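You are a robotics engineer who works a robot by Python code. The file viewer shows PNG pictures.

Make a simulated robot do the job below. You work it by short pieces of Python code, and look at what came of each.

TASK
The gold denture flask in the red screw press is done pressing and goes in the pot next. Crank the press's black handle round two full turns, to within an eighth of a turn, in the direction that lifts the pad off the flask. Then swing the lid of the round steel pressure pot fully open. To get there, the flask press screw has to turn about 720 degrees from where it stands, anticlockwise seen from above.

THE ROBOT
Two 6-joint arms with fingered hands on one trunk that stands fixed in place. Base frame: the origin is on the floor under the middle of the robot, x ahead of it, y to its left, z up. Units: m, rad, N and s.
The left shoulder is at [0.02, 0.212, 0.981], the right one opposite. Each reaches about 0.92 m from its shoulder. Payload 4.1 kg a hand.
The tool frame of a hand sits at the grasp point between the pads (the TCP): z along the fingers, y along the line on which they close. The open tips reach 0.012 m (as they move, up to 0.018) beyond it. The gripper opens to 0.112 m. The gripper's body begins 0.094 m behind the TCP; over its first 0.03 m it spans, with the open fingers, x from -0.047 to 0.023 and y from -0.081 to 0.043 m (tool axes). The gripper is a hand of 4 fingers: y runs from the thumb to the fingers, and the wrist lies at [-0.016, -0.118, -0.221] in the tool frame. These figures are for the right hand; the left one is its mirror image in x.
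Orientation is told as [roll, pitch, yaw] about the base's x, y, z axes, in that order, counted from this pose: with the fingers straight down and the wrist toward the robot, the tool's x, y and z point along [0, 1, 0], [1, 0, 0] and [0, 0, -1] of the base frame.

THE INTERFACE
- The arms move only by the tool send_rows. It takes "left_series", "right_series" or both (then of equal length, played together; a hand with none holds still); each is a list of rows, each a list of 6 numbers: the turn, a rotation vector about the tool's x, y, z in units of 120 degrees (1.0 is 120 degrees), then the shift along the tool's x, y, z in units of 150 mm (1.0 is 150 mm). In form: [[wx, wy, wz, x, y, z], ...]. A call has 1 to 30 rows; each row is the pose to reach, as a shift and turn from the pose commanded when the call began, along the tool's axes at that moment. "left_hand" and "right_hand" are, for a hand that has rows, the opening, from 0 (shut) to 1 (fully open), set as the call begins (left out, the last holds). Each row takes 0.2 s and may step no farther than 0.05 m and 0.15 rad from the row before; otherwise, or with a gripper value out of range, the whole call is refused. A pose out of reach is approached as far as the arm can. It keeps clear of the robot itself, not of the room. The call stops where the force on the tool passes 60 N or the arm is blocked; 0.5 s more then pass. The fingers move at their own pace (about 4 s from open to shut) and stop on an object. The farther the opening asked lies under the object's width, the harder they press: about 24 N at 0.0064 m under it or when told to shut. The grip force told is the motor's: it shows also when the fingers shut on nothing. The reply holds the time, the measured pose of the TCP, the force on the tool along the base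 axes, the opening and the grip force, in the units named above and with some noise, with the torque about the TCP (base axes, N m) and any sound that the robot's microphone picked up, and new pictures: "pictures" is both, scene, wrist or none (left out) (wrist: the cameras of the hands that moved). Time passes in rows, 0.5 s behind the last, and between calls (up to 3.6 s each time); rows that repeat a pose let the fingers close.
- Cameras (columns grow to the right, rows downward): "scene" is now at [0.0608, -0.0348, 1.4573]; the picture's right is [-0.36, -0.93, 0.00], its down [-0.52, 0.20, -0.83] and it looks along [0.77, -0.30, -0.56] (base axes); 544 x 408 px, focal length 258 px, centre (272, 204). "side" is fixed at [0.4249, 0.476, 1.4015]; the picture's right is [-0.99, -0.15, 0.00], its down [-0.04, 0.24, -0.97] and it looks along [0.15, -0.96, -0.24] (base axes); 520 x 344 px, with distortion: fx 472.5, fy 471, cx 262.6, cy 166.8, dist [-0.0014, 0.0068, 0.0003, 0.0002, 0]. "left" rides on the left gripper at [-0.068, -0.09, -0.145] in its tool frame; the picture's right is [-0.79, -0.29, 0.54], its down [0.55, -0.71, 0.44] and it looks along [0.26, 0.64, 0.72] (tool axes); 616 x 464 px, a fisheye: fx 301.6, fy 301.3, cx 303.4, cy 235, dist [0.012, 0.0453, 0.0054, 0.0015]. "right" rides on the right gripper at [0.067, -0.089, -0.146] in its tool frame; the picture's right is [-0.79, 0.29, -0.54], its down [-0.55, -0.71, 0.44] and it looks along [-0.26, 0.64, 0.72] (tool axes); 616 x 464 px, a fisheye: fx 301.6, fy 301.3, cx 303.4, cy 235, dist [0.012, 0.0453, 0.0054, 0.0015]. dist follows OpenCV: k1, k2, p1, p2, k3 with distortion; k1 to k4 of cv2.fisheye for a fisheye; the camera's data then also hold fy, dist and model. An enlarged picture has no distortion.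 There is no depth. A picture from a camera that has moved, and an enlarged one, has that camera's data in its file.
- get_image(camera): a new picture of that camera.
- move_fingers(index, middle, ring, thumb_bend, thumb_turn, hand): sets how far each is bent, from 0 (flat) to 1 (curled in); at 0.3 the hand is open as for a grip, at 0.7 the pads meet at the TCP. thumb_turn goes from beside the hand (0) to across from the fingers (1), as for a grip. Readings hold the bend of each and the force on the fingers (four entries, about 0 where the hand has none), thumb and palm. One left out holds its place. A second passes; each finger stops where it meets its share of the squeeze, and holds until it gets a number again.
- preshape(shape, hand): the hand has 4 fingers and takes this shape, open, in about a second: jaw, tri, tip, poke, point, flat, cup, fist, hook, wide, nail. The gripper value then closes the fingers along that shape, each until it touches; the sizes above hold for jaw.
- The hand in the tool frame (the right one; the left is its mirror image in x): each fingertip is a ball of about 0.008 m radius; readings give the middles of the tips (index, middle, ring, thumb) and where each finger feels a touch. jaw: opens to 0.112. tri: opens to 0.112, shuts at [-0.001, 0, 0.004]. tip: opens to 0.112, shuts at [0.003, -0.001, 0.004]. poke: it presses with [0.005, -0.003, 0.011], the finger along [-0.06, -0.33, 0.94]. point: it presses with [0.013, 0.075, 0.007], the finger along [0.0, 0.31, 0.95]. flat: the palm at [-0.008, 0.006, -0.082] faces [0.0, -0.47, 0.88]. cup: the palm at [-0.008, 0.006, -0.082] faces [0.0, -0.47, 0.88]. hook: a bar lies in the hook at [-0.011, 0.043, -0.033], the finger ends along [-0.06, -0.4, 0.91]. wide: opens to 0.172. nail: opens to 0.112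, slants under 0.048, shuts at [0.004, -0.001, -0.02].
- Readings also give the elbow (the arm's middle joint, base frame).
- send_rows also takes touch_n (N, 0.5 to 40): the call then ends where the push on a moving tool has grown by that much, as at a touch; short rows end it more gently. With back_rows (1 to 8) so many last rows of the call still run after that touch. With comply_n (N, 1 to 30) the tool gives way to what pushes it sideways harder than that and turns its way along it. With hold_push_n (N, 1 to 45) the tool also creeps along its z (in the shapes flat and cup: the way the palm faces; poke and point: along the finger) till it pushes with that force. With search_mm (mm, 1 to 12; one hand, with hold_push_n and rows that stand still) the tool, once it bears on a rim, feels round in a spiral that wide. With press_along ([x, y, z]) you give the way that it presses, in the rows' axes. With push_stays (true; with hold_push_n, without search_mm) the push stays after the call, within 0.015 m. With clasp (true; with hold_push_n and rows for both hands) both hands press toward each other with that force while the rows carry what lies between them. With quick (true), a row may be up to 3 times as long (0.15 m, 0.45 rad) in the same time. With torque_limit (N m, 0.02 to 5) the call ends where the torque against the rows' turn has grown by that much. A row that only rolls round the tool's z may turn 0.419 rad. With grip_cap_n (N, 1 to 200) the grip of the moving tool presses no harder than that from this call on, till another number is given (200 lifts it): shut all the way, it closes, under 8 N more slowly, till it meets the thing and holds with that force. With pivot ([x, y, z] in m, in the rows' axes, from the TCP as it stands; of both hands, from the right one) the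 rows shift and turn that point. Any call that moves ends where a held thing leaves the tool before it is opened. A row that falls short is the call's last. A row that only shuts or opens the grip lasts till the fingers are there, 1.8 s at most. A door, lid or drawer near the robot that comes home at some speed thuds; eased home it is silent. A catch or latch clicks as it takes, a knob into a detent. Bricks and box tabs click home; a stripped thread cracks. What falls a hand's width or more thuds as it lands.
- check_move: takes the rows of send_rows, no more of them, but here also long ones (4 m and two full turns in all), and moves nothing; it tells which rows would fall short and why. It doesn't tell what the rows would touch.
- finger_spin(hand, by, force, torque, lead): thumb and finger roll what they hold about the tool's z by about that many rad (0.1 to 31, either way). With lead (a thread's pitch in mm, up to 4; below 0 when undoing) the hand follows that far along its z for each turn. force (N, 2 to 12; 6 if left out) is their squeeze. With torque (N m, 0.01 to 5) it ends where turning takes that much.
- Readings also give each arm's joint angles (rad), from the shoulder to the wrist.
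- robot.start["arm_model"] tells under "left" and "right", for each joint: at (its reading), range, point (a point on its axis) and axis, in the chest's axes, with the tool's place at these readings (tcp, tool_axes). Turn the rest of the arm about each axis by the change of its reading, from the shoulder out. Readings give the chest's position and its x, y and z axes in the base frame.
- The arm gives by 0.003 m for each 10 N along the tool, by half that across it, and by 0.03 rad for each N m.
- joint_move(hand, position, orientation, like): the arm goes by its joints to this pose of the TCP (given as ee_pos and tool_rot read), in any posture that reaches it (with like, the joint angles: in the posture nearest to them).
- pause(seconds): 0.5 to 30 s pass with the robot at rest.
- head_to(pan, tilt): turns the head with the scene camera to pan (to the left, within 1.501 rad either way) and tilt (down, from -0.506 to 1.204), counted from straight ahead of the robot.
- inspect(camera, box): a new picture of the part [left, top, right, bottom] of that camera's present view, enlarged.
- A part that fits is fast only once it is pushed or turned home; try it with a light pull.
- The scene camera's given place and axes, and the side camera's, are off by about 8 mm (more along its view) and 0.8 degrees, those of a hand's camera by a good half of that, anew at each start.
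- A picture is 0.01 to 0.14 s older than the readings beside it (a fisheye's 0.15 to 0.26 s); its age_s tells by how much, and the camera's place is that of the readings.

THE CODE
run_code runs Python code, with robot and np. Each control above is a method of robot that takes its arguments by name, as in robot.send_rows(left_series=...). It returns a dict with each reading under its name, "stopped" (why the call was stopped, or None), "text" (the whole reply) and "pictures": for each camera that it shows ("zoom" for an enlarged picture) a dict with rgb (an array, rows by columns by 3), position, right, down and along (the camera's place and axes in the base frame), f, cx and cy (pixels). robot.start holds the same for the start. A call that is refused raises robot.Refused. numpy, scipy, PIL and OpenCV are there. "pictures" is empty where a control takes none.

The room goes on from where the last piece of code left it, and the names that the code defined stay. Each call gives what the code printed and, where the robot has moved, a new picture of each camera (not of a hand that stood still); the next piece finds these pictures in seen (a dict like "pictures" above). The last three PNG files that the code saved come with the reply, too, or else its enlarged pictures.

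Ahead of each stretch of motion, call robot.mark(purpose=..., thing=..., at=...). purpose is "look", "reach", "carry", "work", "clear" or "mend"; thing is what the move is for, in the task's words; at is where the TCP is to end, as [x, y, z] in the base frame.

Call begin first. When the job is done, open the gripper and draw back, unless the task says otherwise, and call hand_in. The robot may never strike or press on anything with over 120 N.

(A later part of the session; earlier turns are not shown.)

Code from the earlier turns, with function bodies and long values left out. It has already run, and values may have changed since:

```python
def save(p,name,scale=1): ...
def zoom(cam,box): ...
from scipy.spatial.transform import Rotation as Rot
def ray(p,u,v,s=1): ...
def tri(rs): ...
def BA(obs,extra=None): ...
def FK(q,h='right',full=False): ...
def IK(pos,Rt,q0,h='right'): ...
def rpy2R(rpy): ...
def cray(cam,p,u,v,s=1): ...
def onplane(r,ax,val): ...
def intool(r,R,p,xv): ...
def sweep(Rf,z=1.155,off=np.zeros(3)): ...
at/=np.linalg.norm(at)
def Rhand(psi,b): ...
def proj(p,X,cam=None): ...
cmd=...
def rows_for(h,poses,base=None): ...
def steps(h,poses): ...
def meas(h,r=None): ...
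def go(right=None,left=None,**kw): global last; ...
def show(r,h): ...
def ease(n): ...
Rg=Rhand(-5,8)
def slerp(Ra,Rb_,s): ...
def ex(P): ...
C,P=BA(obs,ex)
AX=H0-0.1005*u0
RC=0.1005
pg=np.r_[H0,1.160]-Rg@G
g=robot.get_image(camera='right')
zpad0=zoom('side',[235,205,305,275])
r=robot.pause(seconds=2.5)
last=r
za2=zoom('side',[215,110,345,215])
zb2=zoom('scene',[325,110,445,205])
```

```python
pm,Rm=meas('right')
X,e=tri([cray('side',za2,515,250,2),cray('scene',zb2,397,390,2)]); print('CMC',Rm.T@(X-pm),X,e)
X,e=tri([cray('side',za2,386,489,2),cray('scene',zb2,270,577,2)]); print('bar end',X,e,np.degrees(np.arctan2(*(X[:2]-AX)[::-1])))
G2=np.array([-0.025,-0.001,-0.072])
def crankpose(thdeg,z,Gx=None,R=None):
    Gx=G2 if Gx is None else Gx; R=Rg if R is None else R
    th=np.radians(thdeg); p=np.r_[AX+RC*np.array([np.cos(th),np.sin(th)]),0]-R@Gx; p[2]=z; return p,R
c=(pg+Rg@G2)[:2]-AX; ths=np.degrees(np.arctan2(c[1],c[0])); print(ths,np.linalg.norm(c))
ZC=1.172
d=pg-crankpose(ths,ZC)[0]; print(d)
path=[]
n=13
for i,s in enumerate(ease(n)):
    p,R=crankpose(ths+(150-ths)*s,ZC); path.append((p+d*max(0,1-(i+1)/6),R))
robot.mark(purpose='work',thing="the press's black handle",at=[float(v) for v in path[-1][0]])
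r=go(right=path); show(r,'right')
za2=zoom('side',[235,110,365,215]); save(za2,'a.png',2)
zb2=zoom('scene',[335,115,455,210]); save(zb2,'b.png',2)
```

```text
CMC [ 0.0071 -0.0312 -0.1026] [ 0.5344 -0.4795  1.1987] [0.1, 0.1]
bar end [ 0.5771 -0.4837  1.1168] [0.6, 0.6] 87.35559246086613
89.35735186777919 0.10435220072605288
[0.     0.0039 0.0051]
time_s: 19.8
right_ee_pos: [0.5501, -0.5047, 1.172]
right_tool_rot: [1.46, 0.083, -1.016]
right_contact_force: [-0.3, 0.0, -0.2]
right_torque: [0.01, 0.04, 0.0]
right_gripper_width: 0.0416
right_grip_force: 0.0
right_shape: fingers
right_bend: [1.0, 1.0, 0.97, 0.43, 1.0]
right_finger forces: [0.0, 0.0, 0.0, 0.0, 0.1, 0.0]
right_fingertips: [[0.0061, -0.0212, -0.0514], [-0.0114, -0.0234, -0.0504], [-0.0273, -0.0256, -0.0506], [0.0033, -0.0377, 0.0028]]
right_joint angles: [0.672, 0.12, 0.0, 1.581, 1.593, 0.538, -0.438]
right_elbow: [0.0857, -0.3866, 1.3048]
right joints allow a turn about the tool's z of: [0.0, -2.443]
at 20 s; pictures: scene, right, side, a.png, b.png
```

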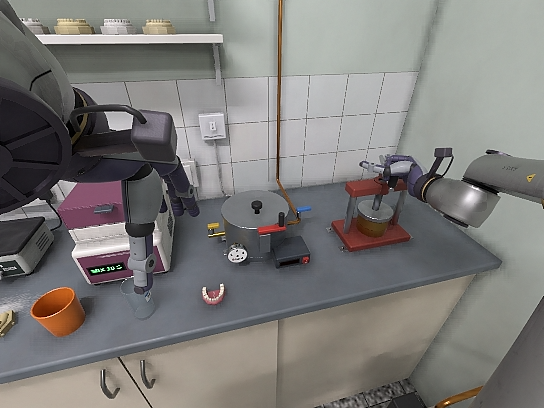

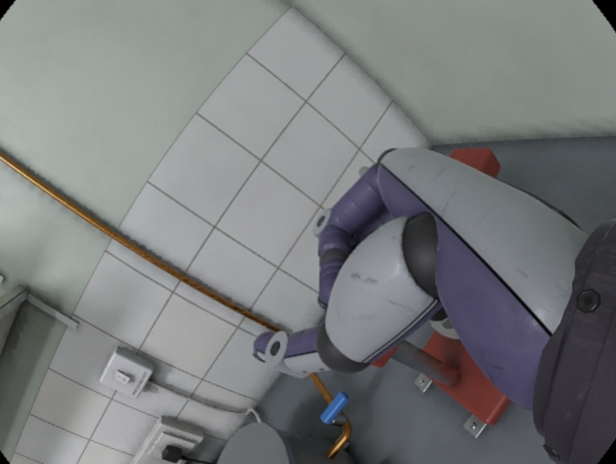

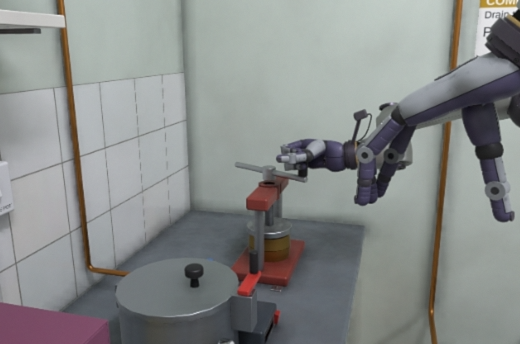

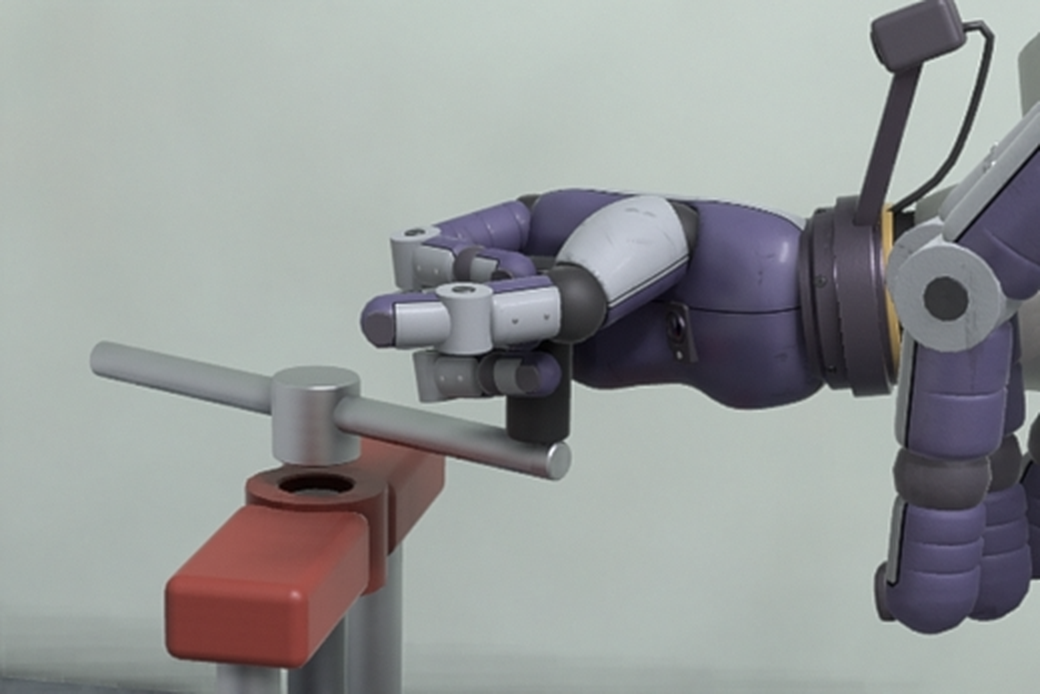

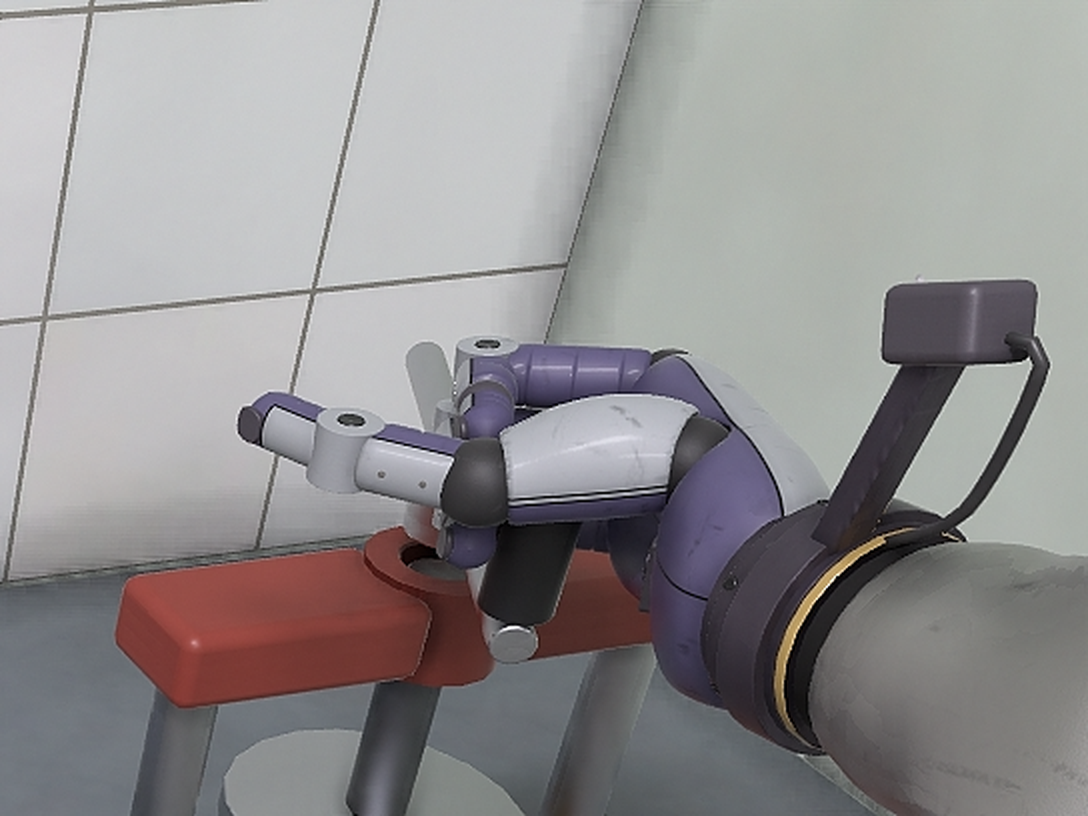

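```python
pm,Rm=meas('right')
Xn,e=tri([cray('side',za2,559,461,2),cray('scene',zb2,515,644,2)]); print('bar end',Xn,e,np.degrees(np.arctan2(*(Xn[:2]-AX)[::-1])),np.linalg.norm(Xn[:2]-AX))
Xf,e=tri([cray('side',za2,103,358,2),cray('scene',zb2,424,353,2)]); print('far end',Xf,e,'mid',(Xn+Xf)/2)
print('hub top',onplane(cray('side',za2,316,378,2),1,P['hub_top'][1]),P['hub_top'])
X,e=tri([cray('side',za2,570,303,2),cray('scene',zb2,488,481,2)]); print('thumb MCP',Rm.T@(X-pm),X,e)
u=(Xn-Xf)[:2];u/=np.linalg.norm(u);print(np.degrees(np.arctan2(u[1],u[0])),'handle top in tool',Rm.T@(np.r_[AX+RC*u,1.1835]-pm))
zpad1=zoom('side',[235,205,305,275]); save(zpad1,'c.png',2)
```

```text
bar end [ 0.4814 -0.534   1.1163] [0.0, 0.0] 146.91172864780182 0.1082075745892358
far end [ 0.6642 -0.6562  1.1187] [1.1, 1.1] mid [ 0.5728 -0.5951  1.1175]
hub top [ 0.5725 -0.5938  1.1277] [ 0.5719 -0.5938  1.1281]
thumb MCP [-0.0036 -0.0438 -0.0598] [ 0.4764 -0.4993  1.1787] [0.1, 0.1]
146.25429313254 handle top in tool [ 0.0033 -0.0057 -0.0704]
at 20 s; pictures: c.png
```

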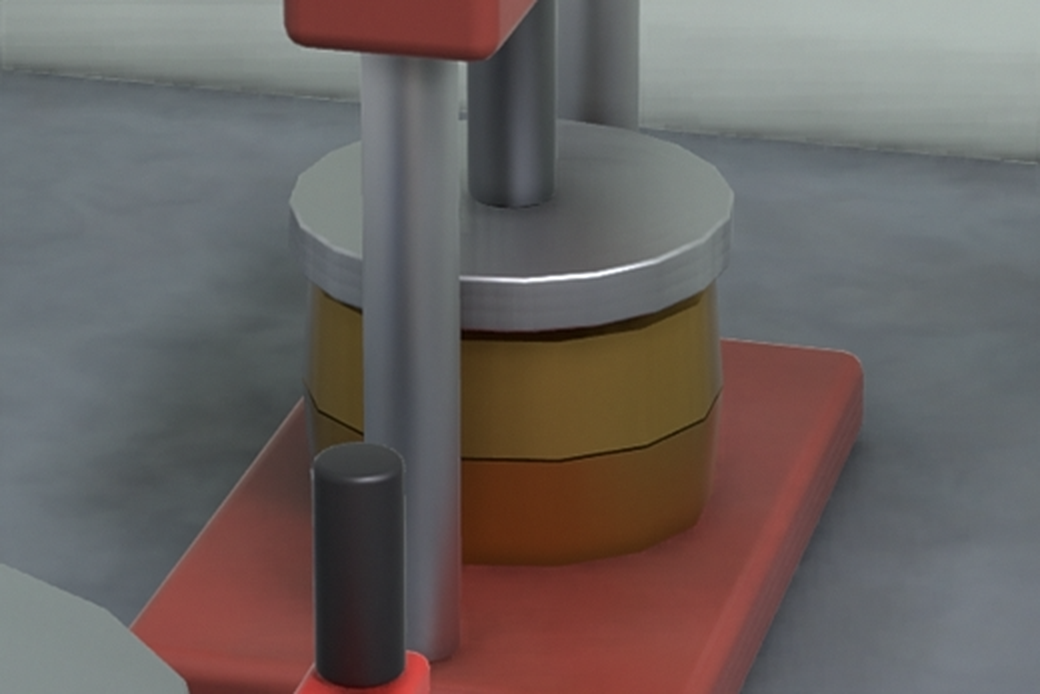

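```python
AX=np.array([0.5723,-0.5938]); G2=np.array([-0.025,-0.003,-0.0725])
def trap(n,k=3):
    v=np.ones(n)
    for i in range(k): v[i]=v[-1-i]=(i+1)/(k+1)
    return np.cumsum(v)/v.sum()
path=[crankpose(150+330*s,ZC) for s in trap(30,2)]
print(steps('right',path)); ck=robot.check_move(right_series=rows_for('right',path))['text']; print(ck)
assert ck.startswith('every row')
robot.mark(purpose='work',thing="the press's black handle",at=[float(v) for v in path[-1][0]])
r=go(right=path); show(r,'right')
za2=zoom('side',[215,110,345,215]); save(za2,'a.png',2)
zb2=zoom('scene',[335,115,455,210]); save(zb2,'b.png',2)
zpad2=zoom('side',[235,205,305,275]); save(zpad2,'c.png',2)
```

```text
(np.float64(0.0206), 0.0)
every row is in reach
right fingertips at the last pose, as now bent (base frame): [[0.535, -0.48, 1.185], [0.532, -0.477, 1.168], [0.527, -0.476, 1.152], [0.571, -0.437, 1.178]]
time_s: 26.3
right_ee_pos: [0.5877, -0.469, 1.1719]
right_tool_rot: [1.462, 0.085, -1.019]
right_contact_force: [1.6, 4.0, -0.2]
right_torque: [0.08, -0.05, -0.21]
right_gripper_width: 0.0419
right_grip_force: 1.6
right_shape: fingers
right_bend: [1.0, 1.0, 1.0, 0.42, 1.0]
right_finger forces: [0.0, 0.1, 3.8, 0.0, 0.0, 0.1]
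right_fingertips: [[0.0061, -0.0212, -0.0514], [-0.0114, -0.0234, -0.0504], [-0.0265, -0.028, -0.0583], [0.0038, -0.0386, 0.0026]]
right_touch: [-, -, [-0.0291, -0.004, -0.056], -]
right_joint angles: [0.552, 0.159, 0.0, 1.578, 1.698, 0.422, -0.532]
right_elbow: [0.0994, -0.3852, 1.3016]
right joints allow a turn about the tool's z of: [0.0, -2.443]
at 26 s; pictures: scene, right, side, a.png, b.png, c.png
```

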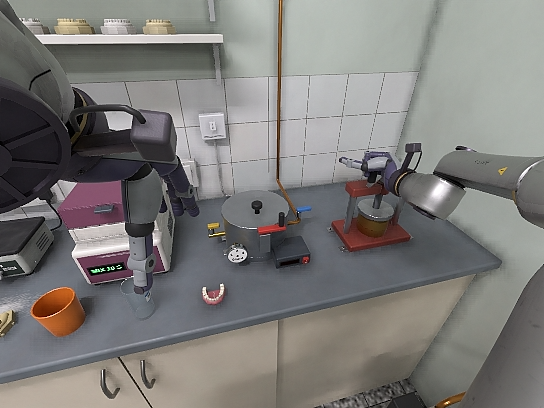

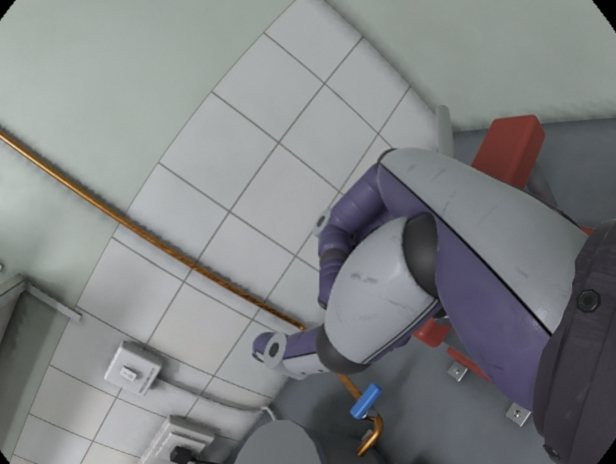

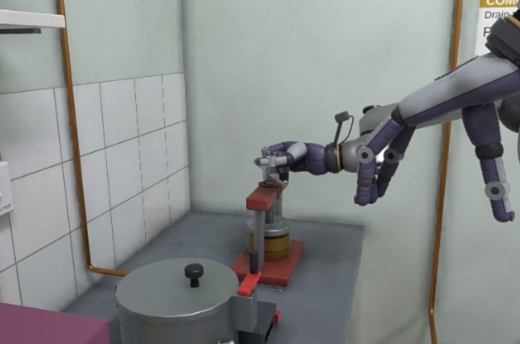

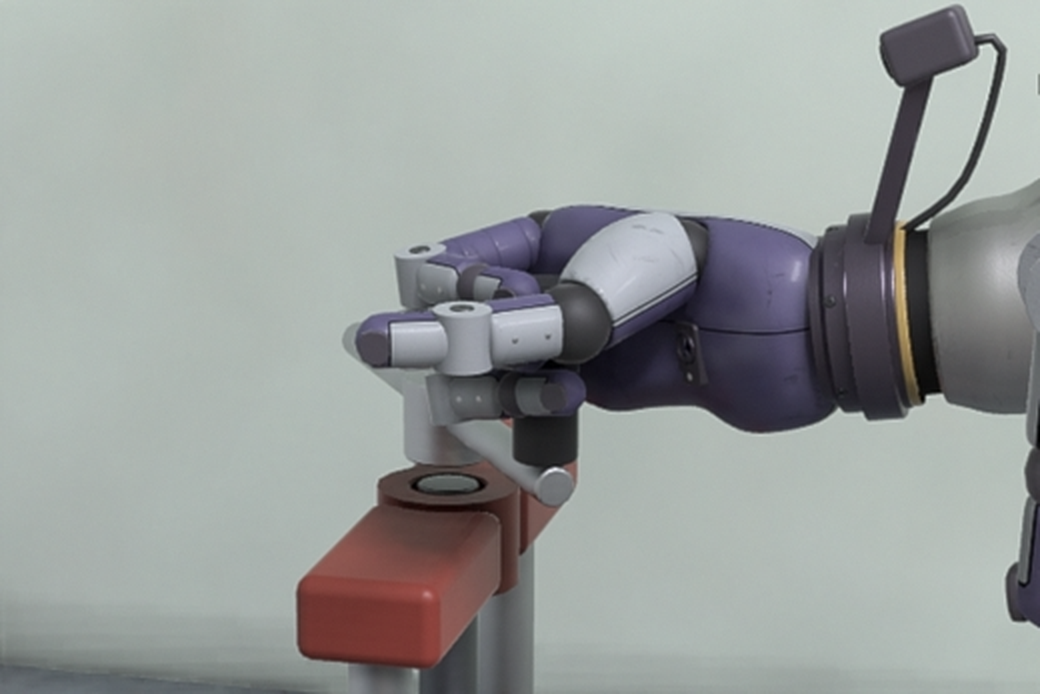

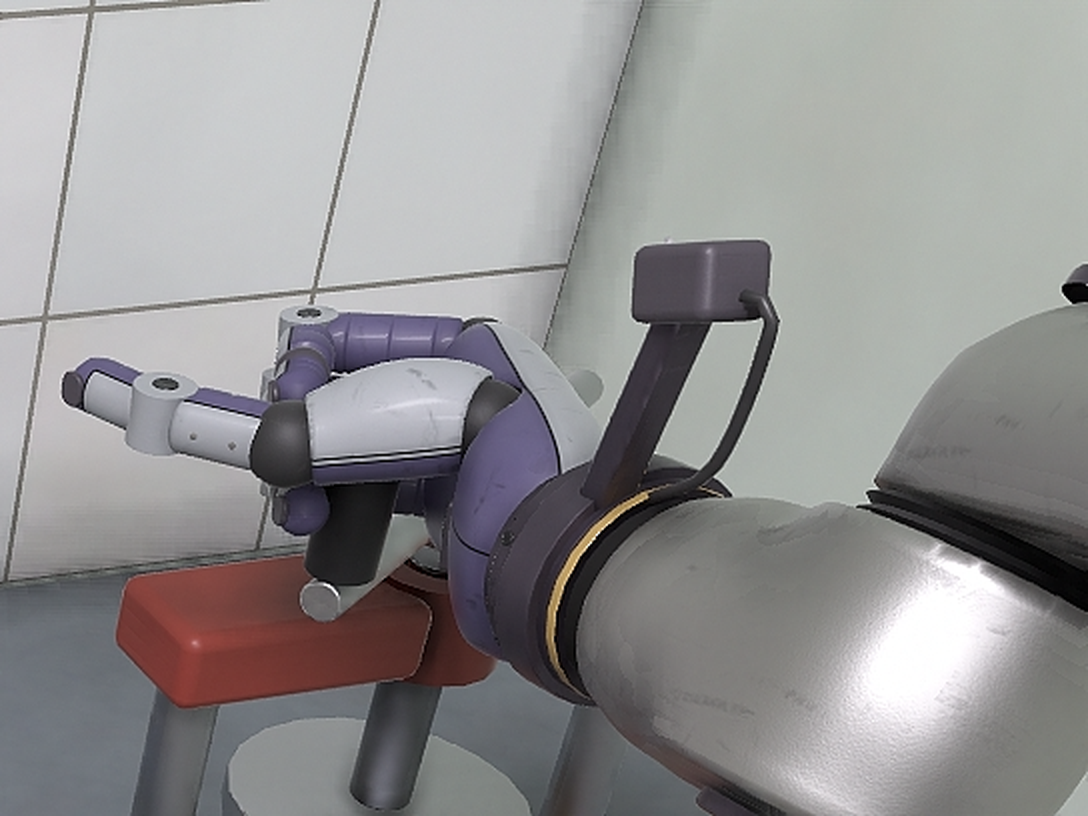

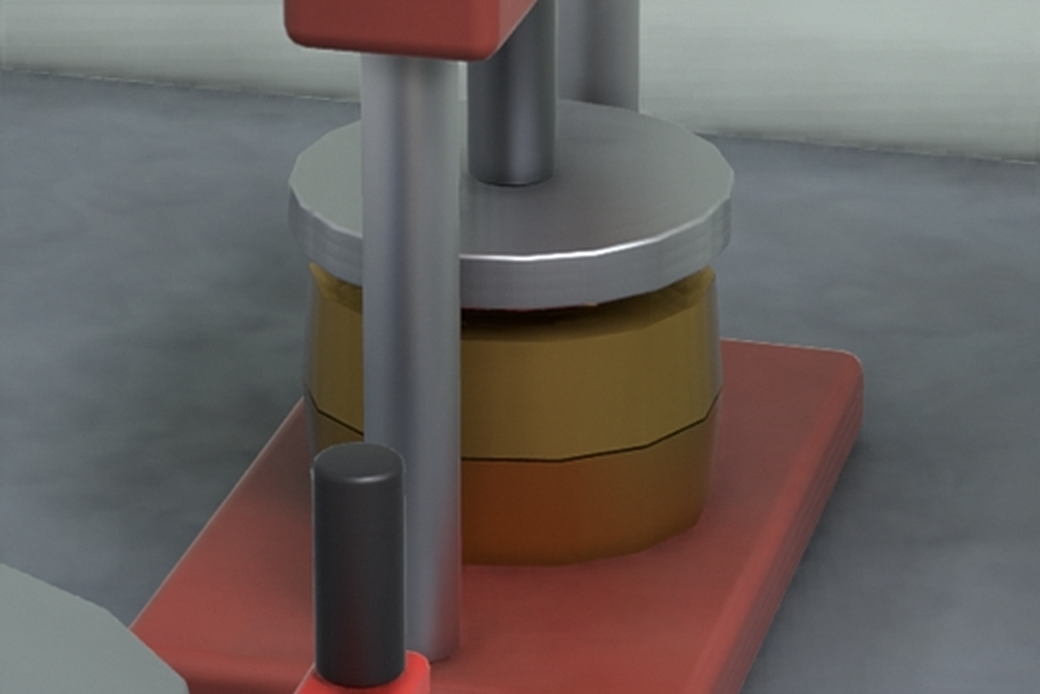

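```python
Xn,e=tri([cray('side',za2,555,487,2),cray('scene',zb2,321,600,2)]); a=np.degrees(np.arctan2(*(Xn[:2]-AX)[::-1])); print('bar end',Xn,e,a,'turned',a+360-83.3)
path=[crankpose(480+(808-480)*s,ZC) for s in trap(30,2)]
robot.mark(purpose='work',thing="the press's black handle",at=[float(v) for v in path[-1][0]])
r=go(right=path); show(r,'right')
za2=zoom('side',[215,110,345,215]); save(za2,'a.png',2)
zb2=zoom('scene',[325,110,445,205]); save(zb2,'b.png',2)
zpad3=zoom('side',[235,205,305,275]); save(zpad3,'c.png',2)
```

```text
bar end [ 0.5233 -0.4955  1.1168] [0.3, 0.3] 116.4720738792444 turned 393.1720738792444
time_s: 30.6
right_ee_pos: [0.6614, -0.6577, 1.1686]
right_tool_rot: [1.38, 0.107, -0.973]
right_contact_force: [-2.5, -12.2, 6.3]
right_torque: [-0.13, 0.52, 1.02]
right_gripper_width: 0.0426
right_grip_force: 7.7
right_shape: fingers
right_bend: [1.0, 1.0, 1.0, 0.42, 1.0]
right_finger forces: [0.0, 0.0, 0.0, 0.0, 3.9, 11.9]
right_fingertips: [[0.0061, -0.0212, -0.0514], [-0.0114, -0.0234, -0.0504], [-0.0272, -0.0272, -0.0559], [0.0142, -0.0402, 0.0026]]
right_touch: [-, -, -, [-0.0042, -0.0302, -0.0903]]
right_joint angles: [0.665, 0.84, 0.0, 0.143, 0.691, 0.935, 0.616]
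right_elbow: [0.2592, -0.4634, 1.1272]
right joints allow a turn about the tool's z of: [0.0, -0.524]
stops so far: 1, the hardest at 67 N
stopped in row 19 (right hand): the force on the tool passed its limit at 67 N (the readings are from after the stop); the commanded pose is now the measured one
at 31 s; hardest force stop 67 N; pictures: scene, right, side, a.png, b.png, c.png
```

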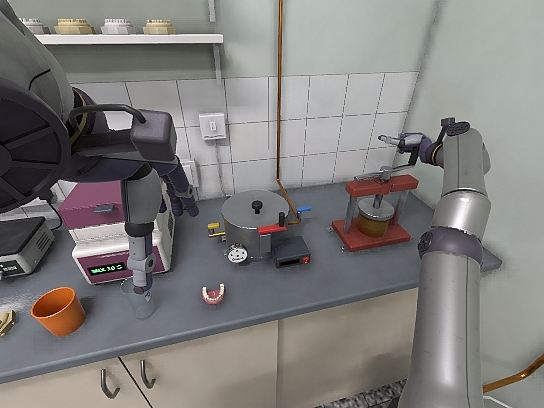

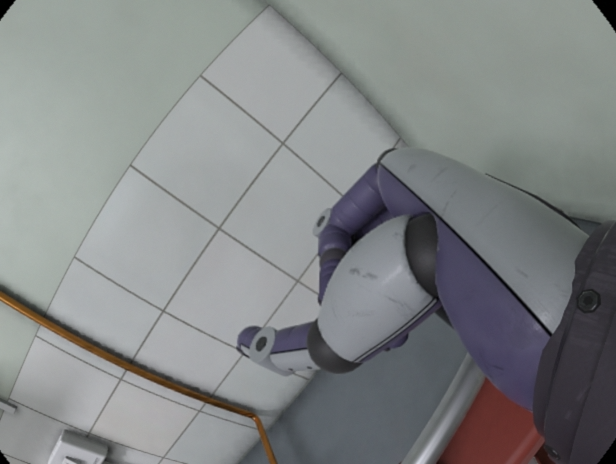

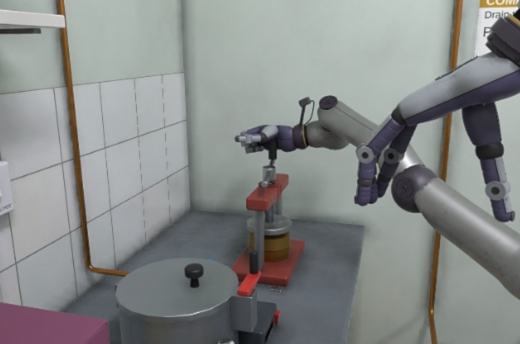

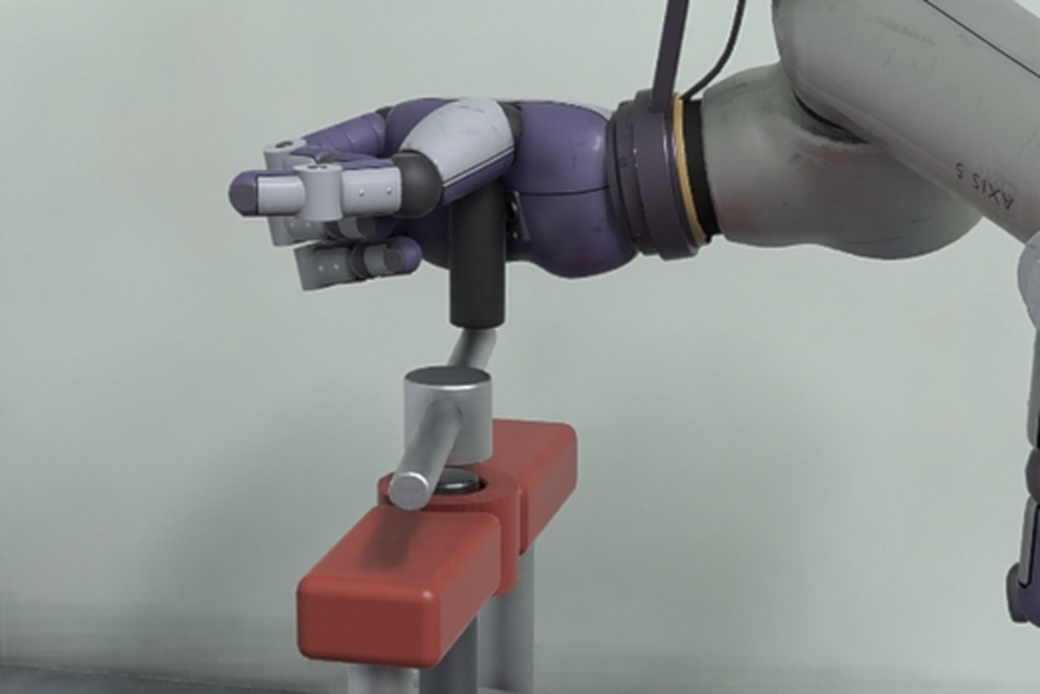

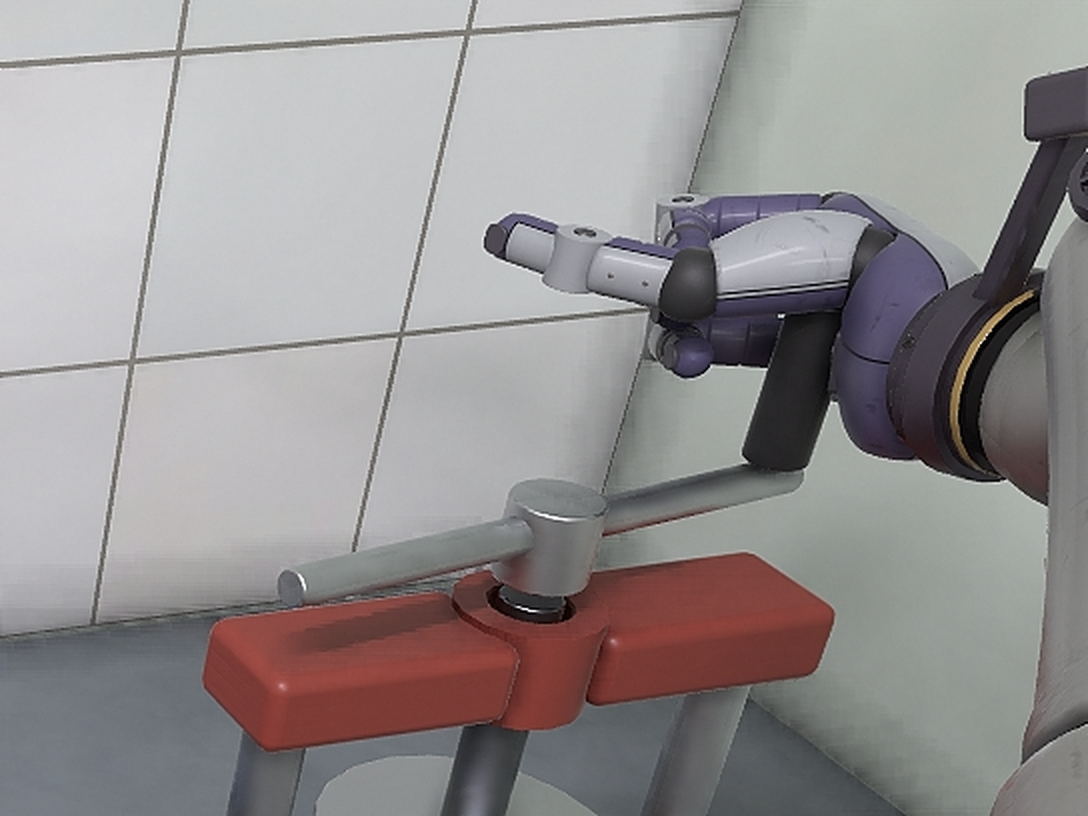

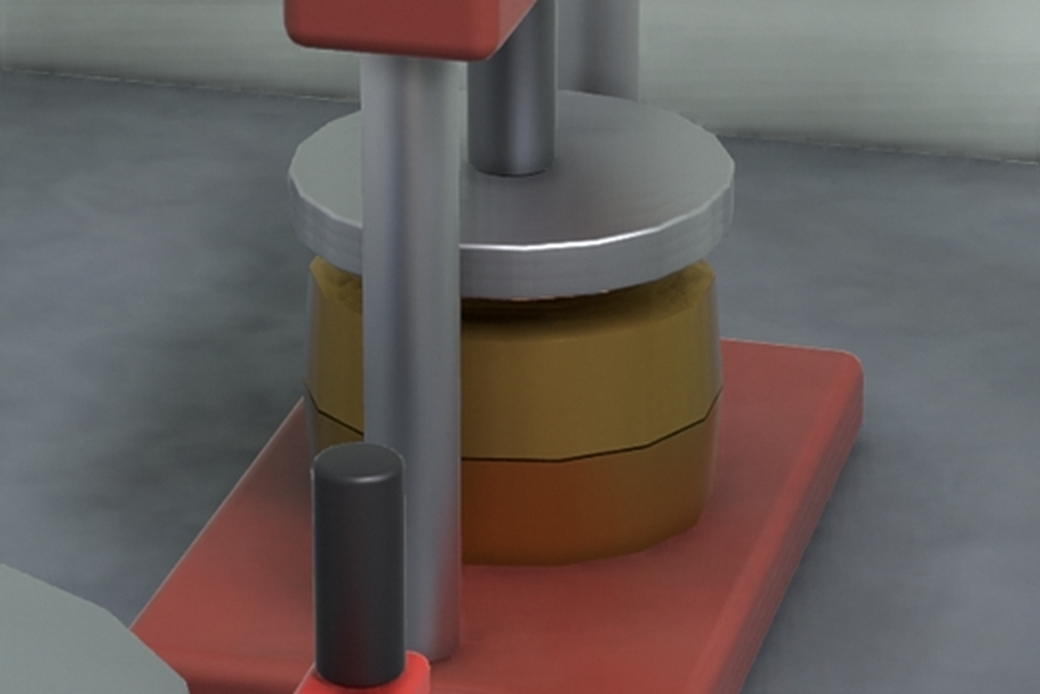

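```python
rstop=last
robot.mark(purpose='mend',thing="the press's black handle",at=[float(v) for v in cmd['right'][0]])
r=robot.pause(seconds=0.5); last=r; show(r,'right')
za2=zoom('side',[215,110,345,215]); save(za2,'a.png',2)
zb2=zoom('scene',[325,110,445,205]); save(zb2,'b.png',2)
```

```text
time_s: 31.6
right_ee_pos: [0.6733, -0.6637, 1.1724]
right_tool_rot: [1.423, 0.092, -1.012]
right_contact_force: [-3.4, -0.7, 2.2]
right_mean force: [-3.05, -0.56, 3.81]
right_torque: [-0.04, 0.24, -0.02]
right_gripper_width: 0.0425
right_grip_force: 2.8
right_shape: fingers
right_bend: [1.0, 1.0, 1.0, 0.42, 1.0]
right_finger forces: [0.0, 0.0, 0.1, 0.0, 3.4, 2.9]
right_fingertips: [[0.0061, -0.0212, -0.0514], [-0.0114, -0.0234, -0.0504], [-0.0272, -0.0272, -0.0559], [0.0142, -0.0402, 0.0026]]
right_touch: [-, -, -, [-0.0051, -0.0321, -0.0891]]
right_joint angles: [0.649, 0.857, 0.0, 0.134, 0.689, 0.862, 0.635]
right_elbow: [0.2592, -0.4596, 1.1177]
stops so far: 1, the hardest at 67 N
at 32 s; pictures: scene, side, a.png, b.png
```

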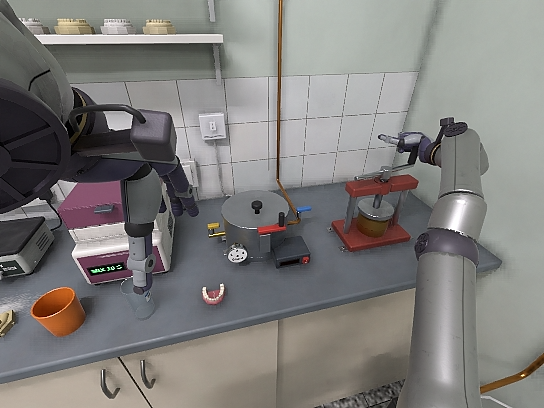

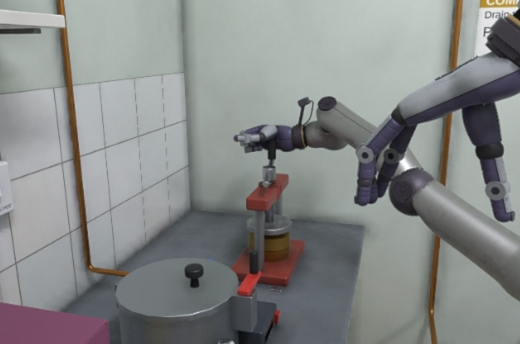

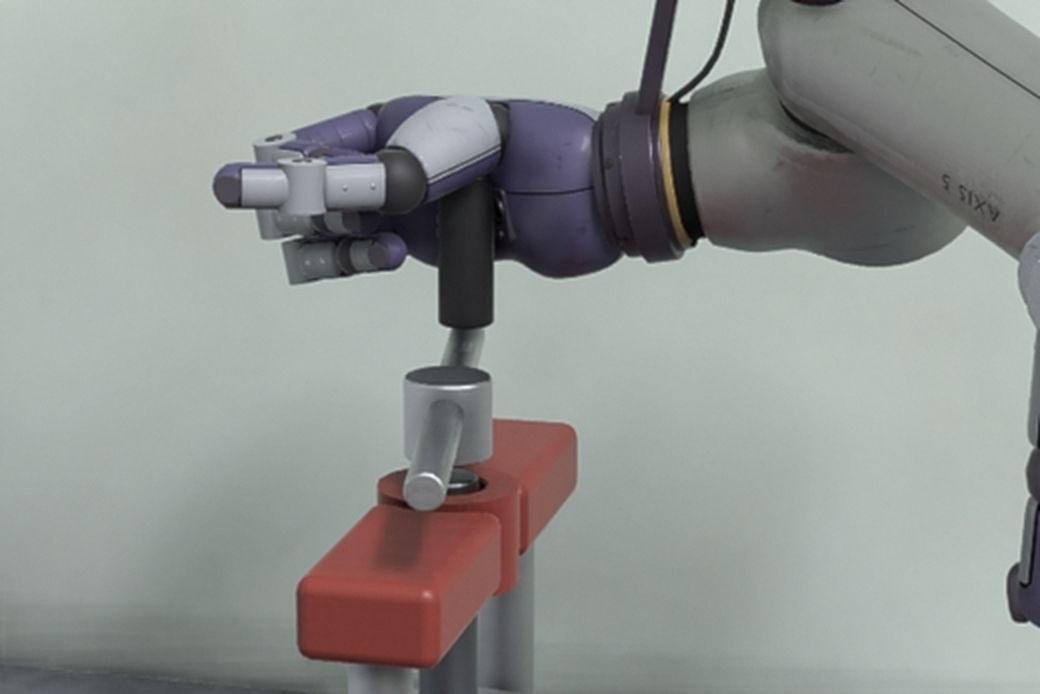

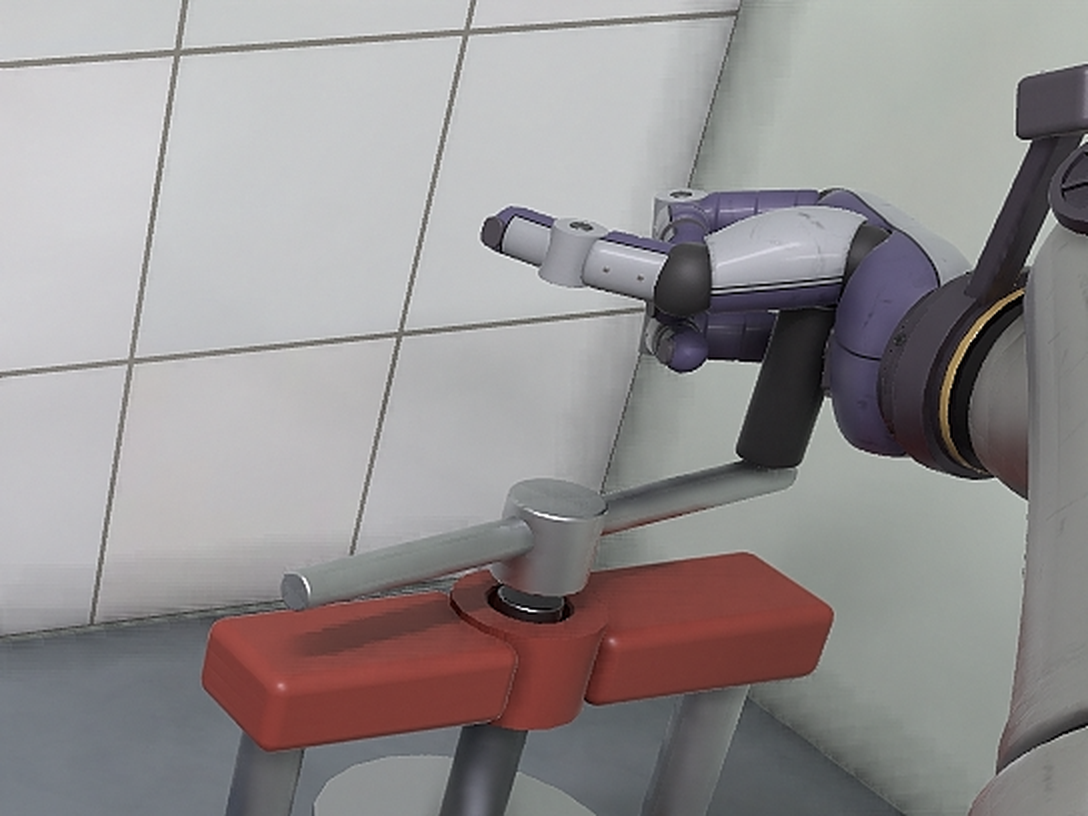

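```python
pm,Rm=meas('right'); cmd['right']=(pm+np.array([0.0007,0,-0.0006]),Rm)
Xn,e=tri([cray('side',za2,425,490,2),cray('scene',zb2,296,591,2)]); a=np.degrees(np.arctan2(*(Xn[:2]-AX)[::-1]))+180; print(Xn,e,a)
hc=np.r_[AX+RC*np.array([np.cos(np.radians(a)),np.sin(np.radians(a))]),1.165]
G3=Rm.T@(hc-pm); print('G3',G3, 'hand axis',Rm@at, np.degrees(np.arctan2((Rm@at)[1],(Rm@at)[0])))
dR=Rot.from_matrix(Rm@Rhand(-5,8).T).as_rotvec(); print(dR)
def plan2(n,a0,a1):
    out=[]
    for i,s in enumerate(trap(n,3)):
        th=a0+(a1-a0)*s
        psi=np.interp(th,[a0,a0+8,a0+20,320,350,380,420,450],[-5,-10,-15,-19,-18,-13,-6,-5])
        R=Rot.from_rotvec(dR*max(0,1-(i+1)/8)).as_matrix()@Rhand(psi,8)
        c=np.r_[AX+RC*np.array([np.cos(np.radians(th)),np.sin(np.radians(th))]),1.165]
        out.append((c-R@G3,R))
    return out
path=plan2(26,a,443.5)
q=np.array(last['right_joint angles'])
for p,R in path:
    q,e=IK(p,R,q); print(p,q,round(e,4))
print(steps('right',path)); print(robot.check_move(right_series=rows_for('right',path))['text'])
```

```text
[ 0.5646 -0.4846  1.1171] [0.1, 0.1] 274.05646245559086
G3 [-0.0236 -0.0233 -0.0932] hand axis [ 0.9818 -0.0801 -0.1724] -4.665014855224922
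[-0.012   0.0348  0.0082]
[ 0.6771 -0.6654  1.1729] [0.6361 0.8841 0.     0.0861 0.6545 0.8524 0.6758] 0.0009
[ 0.6846 -0.6685  1.1733] [0.6164 0.8888 0.     0.0937 0.6079 0.8017 0.7116] 0.0002
[ 0.6951 -0.6712  1.1738] [0.5868 0.9207 0.     0.0514 0.5213 0.7589 0.789 ] 0.0
[ 0.7082 -0.6724  1.1742] [0.5509 0.9239 0.     0.0829 0.4334 0.6749 0.8575] 0.0
[ 0.7201 -0.6694  1.1747] [0.5217 0.9157 0.     0.1355 0.3776 0.6006 0.9004] 0.001
[ 0.731  -0.6643  1.1751] [0.4937 0.9247 0.     0.1487 0.3132 0.5542 0.9573] 0.0017
[ 0.7409 -0.6579  1.1756] [0.4662 0.9325 0.     0.1643 0.2427 0.5114 1.021 ] 0.0016
[ 0.7496 -0.6497  1.176 ] [0.4411 0.9391 0.     0.1786 0.1797 0.4783 1.0793] 0.0008
[ 0.7568 -0.6387  1.176 ] [0.4208 0.9437 0.     0.1859 0.1502 0.4675 1.1043] 0.0001
[ 0.7627 -0.6267  1.176 ] [0.4002 0.8774 0.     0.3528 0.1423 0.3672 1.1053] 0.0
[ 0.767  -0.6142  1.176 ] [0.3793 0.8367 0.     0.4626 0.1162 0.298  1.127 ] 0.0
[ 0.7697 -0.6008  1.176 ] [0.3596 0.7996 0.     0.5617 0.0911 0.2375 1.1489] 0.0
[ 0.7706 -0.5858  1.176 ] [0.3447 0.7685 0.     0.6297 0.1291 0.2083 1.1085] 0.0
[ 0.7698 -0.5708  1.176 ] [0.3311 0.7357 0.     0.6963 0.1826 0.1827 1.0525] 0.0
[ 0.7673 -0.556   1.176 ] [0.3193 0.702  0.     0.7589 0.2566 0.1632 0.976 ] 0.0
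[ 0.7632 -0.5416  1.176 ] [0.3104 0.6676 0.     0.8161 0.3548 0.1516 0.8755] 0.0
[ 0.7574 -0.5277  1.176 ] [0.3059 0.6329 0.     0.8673 0.4788 0.15   0.749 ] 0.0
[ 0.7501 -0.5145  1.176 ] [0.306  0.5976 0.     0.9164 0.6176 0.1558 0.6076] 0.0
[ 0.7415 -0.5024  1.176 ] [0.3111 0.5618 0.     0.9651 0.7626 0.1682 0.4596] 0.0
[ 0.7315 -0.4914  1.176 ] [0.3207 0.5258 0.     1.0151 0.9045 0.1866 0.3142] 0.0
[ 0.7205 -0.4817  1.176 ] [0.334  0.4901 0.     1.0666 1.0345 0.2103 0.1799] 0.0
[ 0.7089 -0.4746  1.176 ] [0.3465 0.4533 0.     1.1236 1.1486 0.2219 0.062 ] 0.0
[ 0.6967 -0.4695  1.176 ] [ 0.3613  0.417   0.      1.181   1.256   0.2323 -0.0491] 0.0
[ 0.6873 -0.4667  1.176 ] [ 0.3744  0.3905  0.      1.2224  1.3285  0.244  -0.1247] 0.0
[ 0.6808 -0.4654  1.176 ] [ 0.3838  0.3733  0.      1.2491  1.3715  0.2532 -0.1698] 0.0
[ 0.6776 -0.4648  1.176 ] [ 0.3887  0.3649  0.      1.262   1.3911  0.2583 -0.1906] 0.0
(np.float64(0.0151), 0.055)
every row is in reach
right fingertips at the last pose, as now bent (base frame): [[0.625, -0.473, 1.188], [0.622, -0.469, 1.172], [0.613, -0.47, 1.157], [0.661, -0.428, 1.192]]
at 32 s; pictures: scene, side
```

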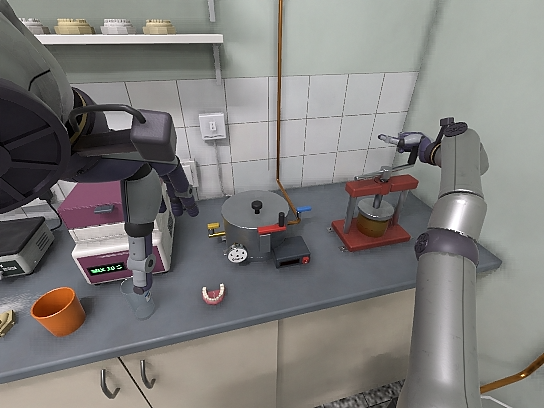

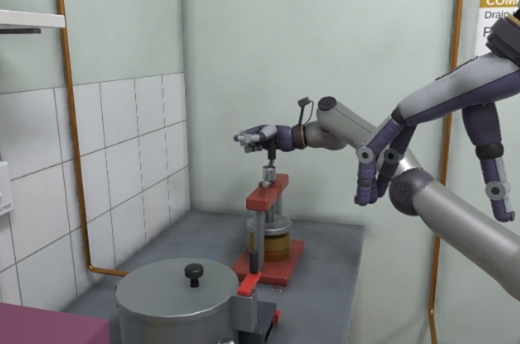

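```python
def cpose(th,psi,b,w=0,Gx=None):
    R=Rot.from_rotvec(dR*w).as_matrix()@Rhand(psi,b)
    c=np.r_[AX+RC*np.array([np.cos(np.radians(th)),np.sin(np.radians(th))]),1.165]
    return c-R@(G3 if Gx is None else Gx),R
ths_=a+(443.5-a)*trap(28,4)
psis=np.interp(np.arange(28),[-1,0,5,8,11,14,18,22,27],[-5,-7.5,-22,-25,-23,-17,-8,-4,-5])
bs=np.interp(np.arange(28),[-1,5,10,14,27],[8,6.5,6.5,8.5,8])
path=[cpose(t,ps,b,max(0,1-(i+1)/5)) for i,(t,ps,b) in enumerate(zip(ths_,psis,bs))]
q=np.array(last['right_joint angles'])
for t,(p,R) in zip(ths_,path):
    q,e=IK(p,R,q); print(round(t),p,q,round(e,4),(p+R@np.array([-0.052,-0.04,-0.12]))[2].round(4))
print(steps('right',path)); print(robot.check_move(right_series=rows_for('right',path))['text'])
```

```text
275 [ 0.6769 -0.6678  1.1735] [0.6359 0.816  0.     0.2395 0.6936 0.7657 0.6144] 0.0 1.142
278 [ 0.683  -0.6722  1.1747] [0.6178 0.7804 0.     0.3366 0.6848 0.6597 0.6076] 0.0 1.1416
283 [ 0.6911 -0.6759  1.1758] [0.5936 0.7713 0.     0.382  0.6448 0.5697 0.6395] 0.0 1.1412
288 [ 0.7013 -0.6784  1.1769] [0.5633 0.7757 0.     0.4059 0.5741 0.4839 0.7042] 0.0 1.1408
295 [ 0.7131 -0.6789  1.178 ] [0.5268 0.7875 0.     0.4244 0.4651 0.3961 0.8075] 0.0 1.1405
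302 [ 0.724  -0.6779  1.1784] [0.4883 0.7953 0.     0.4624 0.3015 0.3045 0.9608] 0.0 1.1403
309 [ 0.7341 -0.6723  1.1784] [0.461  0.8126 0.     0.4671 0.1724 0.2679 1.0845] 0.0 1.1403
316 [ 0.7431 -0.6656  1.1784] [0.4349 0.8165 0.     0.5094 0.0134 0.2125 1.2391] 0.0 1.1403
323 [ 0.751  -0.6579  1.1784] [ 0.4191  0.7894  0.      0.676  -0.41    0.0737  1.6625] 0.0 1.1403
331 [ 0.7578 -0.6464  1.1784] [ 0.4036  0.7951  0.      0.6744 -0.4195  0.0756  1.67  ] 0.0008 1.1403
338 [ 0.7632 -0.6341  1.1784] [ 0.3884  0.7945  0.      0.6829 -0.4172  0.0743  1.6659] 0.0021 1.1403
345 [ 0.7674 -0.6213  1.1776] [ 0.3735  0.7865  0.      0.7066 -0.4369  0.075   1.6841] 0.0035 1.1406
352 [ 0.77   -0.6058  1.1768] [ 0.3565  0.7637  0.      0.7533 -0.3914  0.0637  1.6354] 0.0019 1.1409
359 [ 0.7709 -0.59    1.176 ] [ 0.3394  0.7378  0.      0.8039 -0.3417  0.0529  1.5822] 0.0003 1.1412
366 [ 0.7703 -0.5743  1.1752] [ 0.3215  0.724   0.      0.775  -0.0633  0.1116  1.2997] 0.0 1.1415
373 [ 0.7678 -0.5582  1.1753] [0.3146 0.7017 0.     0.7774 0.1595 0.1453 1.0734] 0.0 1.1415
380 [ 0.7637 -0.5425  1.1754] [0.3132 0.6744 0.     0.7978 0.3461 0.1728 0.8837] 0.0 1.1415
387 [ 0.758  -0.5274  1.1754] [0.3161 0.6445 0.     0.8282 0.514  0.2004 0.7127] 0.0 1.1415
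394 [ 0.7508 -0.513   1.1755] [0.3227 0.6131 0.     0.8655 0.6652 0.2301 0.558 ] 0.0 1.1414
401 [ 0.7428 -0.5015  1.1755] [0.3238 0.5771 0.     0.9236 0.7702 0.2289 0.4498] 0.0 1.1414
408 [ 0.7337 -0.4911  1.1756] [0.3287 0.5415 0.     0.9796 0.8795 0.2345 0.3369] 0.0 1.1414
415 [ 0.7234 -0.4818  1.1757] [0.3374 0.5062 0.     1.0343 0.9875 0.2463 0.225 ] 0.0 1.1414
422 [ 0.7123 -0.4737  1.1757] [0.3494 0.4716 0.     1.0879 1.0881 0.2639 0.1197] 0.0 1.1413
429 [ 0.7011 -0.469   1.1758] [0.3588 0.435  0.     1.1481 1.1848 0.259  0.0202] 0.0 1.1413
435 [ 0.6918 -0.4663  1.1758] [ 0.3692  0.4066  0.      1.1941  1.2631  0.2594 -0.0604] 0.0 1.1413
439 [ 0.6846 -0.4649  1.1759] [ 0.3786  0.3859  0.      1.2275  1.3218  0.2615 -0.1206] 0.0 1.1413
442 [ 0.6799 -0.4645  1.176 ] [ 0.3855  0.3722  0.      1.2495  1.3621  0.263  -0.1619] 0.0 1.1412
444 [ 0.6775 -0.4645  1.176 ] [ 0.3892  0.3653  0.      1.2609  1.3859  0.2625 -0.1859] 0.0 1.1412
(np.float64(0.0162), 0.053)
right hand would fall short: row 10, 11, 12, 13 (row 10: the arm is stretched; short by 0.012 m and 0.0 rad; another posture of the arm reaches the last pose)
right fingertips at the last pose, as now bent (base frame): [[0.624, -0.473, 1.188], [0.621, -0.469, 1.172], [0.613, -0.47, 1.157], [0.661, -0.428, 1.192]]
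at 32 s; pictures: scene, side
```

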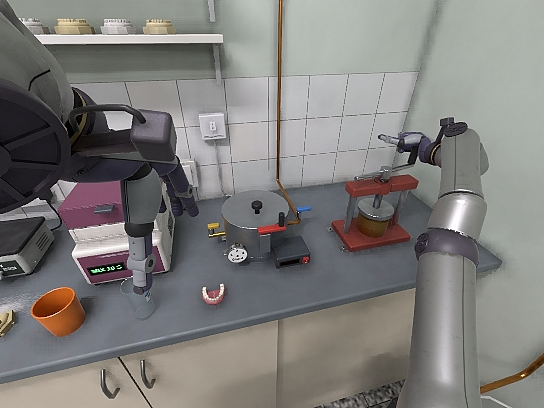

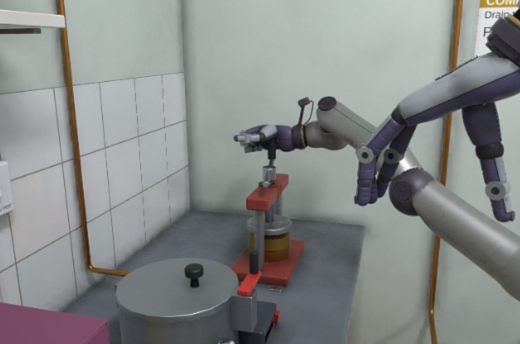

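```python
def smin(q,h='right'):
    p,R=FK(q,h);J=[]
    for i in[0,1,3,4,5,6]:
        d=np.zeros(7);d[i]=1e-5;p2,R2=FK(q+d,h);J.append(np.r_[p2-p,0.25*Rot.from_matrix(R2@R.T).as_rotvec()]/1e-5)
    return np.linalg.svd(np.array(J))[1][-1]
psis=np.interp(np.arange(28),[-1,0,4,7,10,13,17,21,27],[-5,-7.5,-17,-19.5,-17,-12,-6,-2,-2])
bs=np.interp(np.arange(28),[-1,5,10,14,27],[8,7,7,8,8])
path=[cpose(t,ps,b,max(0,1-(i+1)/5)) for i,(t,ps,b) in enumerate(zip(ths_,psis,bs))]
q=np.array(last['right_joint angles'])
for t,(p,R) in zip(ths_,path):
    q,e=IK(p,R,q); print(round(t),q,round(e,4),round(smin(q),4))
print(steps('right',path)); print(robot.check_move(right_series=rows_for('right',path))['text'])
```

```text
275 [0.6355 0.8174 0.     0.2361 0.6901 0.7678 0.6179] 0.0 0.0152
278 [0.6193 0.7917 0.     0.3099 0.679  0.6817 0.6168] 0.0 0.0221
283 [0.5975 0.7888 0.     0.339  0.6412 0.6094 0.6483] 0.0 0.0245
288 [0.5701 0.7988 0.     0.3468 0.5784 0.5419 0.7064] 0.0 0.0247
295 [0.5371 0.816  0.     0.3472 0.4888 0.4744 0.7909] 0.0 0.0239
302 [0.5108 0.8533 0.     0.2956 0.4042 0.465  0.8713] 0.0 0.0177
309 [0.4842 0.8848 0.     0.257  0.3166 0.4543 0.953 ] 0.0 0.0121
316 [0.4582 0.8939 0.     0.268  0.2403 0.4205 1.0216] 0.0 0.0117
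323 [0.4409 0.9363 0.     0.1875 0.2117 0.4614 1.0494] 0.0 0.0019
331 [0.4242 0.9168 0.     0.2423 0.2184 0.4309 1.0384] 0.0 0.0083
338 [0.4076 0.8832 0.     0.3262 0.2349 0.3859 1.0172] 0.0 0.018
345 [0.3953 0.8626 0.     0.3698 0.2756 0.3801 0.9739] 0.0 0.0235
352 [0.3837 0.8344 0.     0.4278 0.3247 0.3688 0.9217] 0.0 0.0301
359 [0.3731 0.8028 0.     0.4907 0.3807 0.3574 0.8623] 0.0 0.0358
366 [0.363  0.7683 0.     0.5588 0.4372 0.3433 0.8016] 0.0 0.0384
373 [0.3556 0.7327 0.     0.6264 0.5133 0.3304 0.7219] 0.0 0.0379
380 [0.3506 0.697  0.     0.6913 0.5961 0.3231 0.6352] 0.0 0.0369
387 [0.3482 0.6614 0.     0.754  0.684  0.3215 0.5434] 0.0 0.0361
394 [0.3455 0.6239 0.     0.8217 0.7652 0.3123 0.4578] 0.0 0.0346
401 [0.346  0.5869 0.     0.8861 0.8507 0.3095 0.3678] 0.0 0.0335
408 [0.3497 0.5506 0.     0.9478 0.9374 0.3129 0.2764] 0.0 0.0328
415 [0.3565 0.5149 0.     1.0071 1.0216 0.3223 0.1871] 0.0 0.0327
422 [0.3615 0.4771 0.     1.0722 1.1016 0.3133 0.103 ] 0.0 0.0311
429 [0.3702 0.4405 0.     1.1332 1.1818 0.3111 0.0189] 0.0 0.03
435 [ 0.3796  0.4123  0.      1.1791  1.2433  0.3137 -0.0459] 0.0 0.0296
439 [ 0.388   0.3918  0.      1.2119  1.2866  0.318  -0.0916] 0.0 0.0295
442 [ 0.3941  0.3784  0.      1.2329  1.3136  0.3219 -0.1203] 0.0 0.0296
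444 [ 0.3974  0.3719  0.      1.2431  1.3265  0.3241 -0.1341] 0.0 0.0297
(np.float64(0.0152), 0.046)
every row is in reach
right fingertips at the last pose, as now bent (base frame): [[0.623, -0.471, 1.188], [0.62, -0.467, 1.172], [0.612, -0.468, 1.157], [0.657, -0.424, 1.192]]
at 32 s; pictures: scene, side
```

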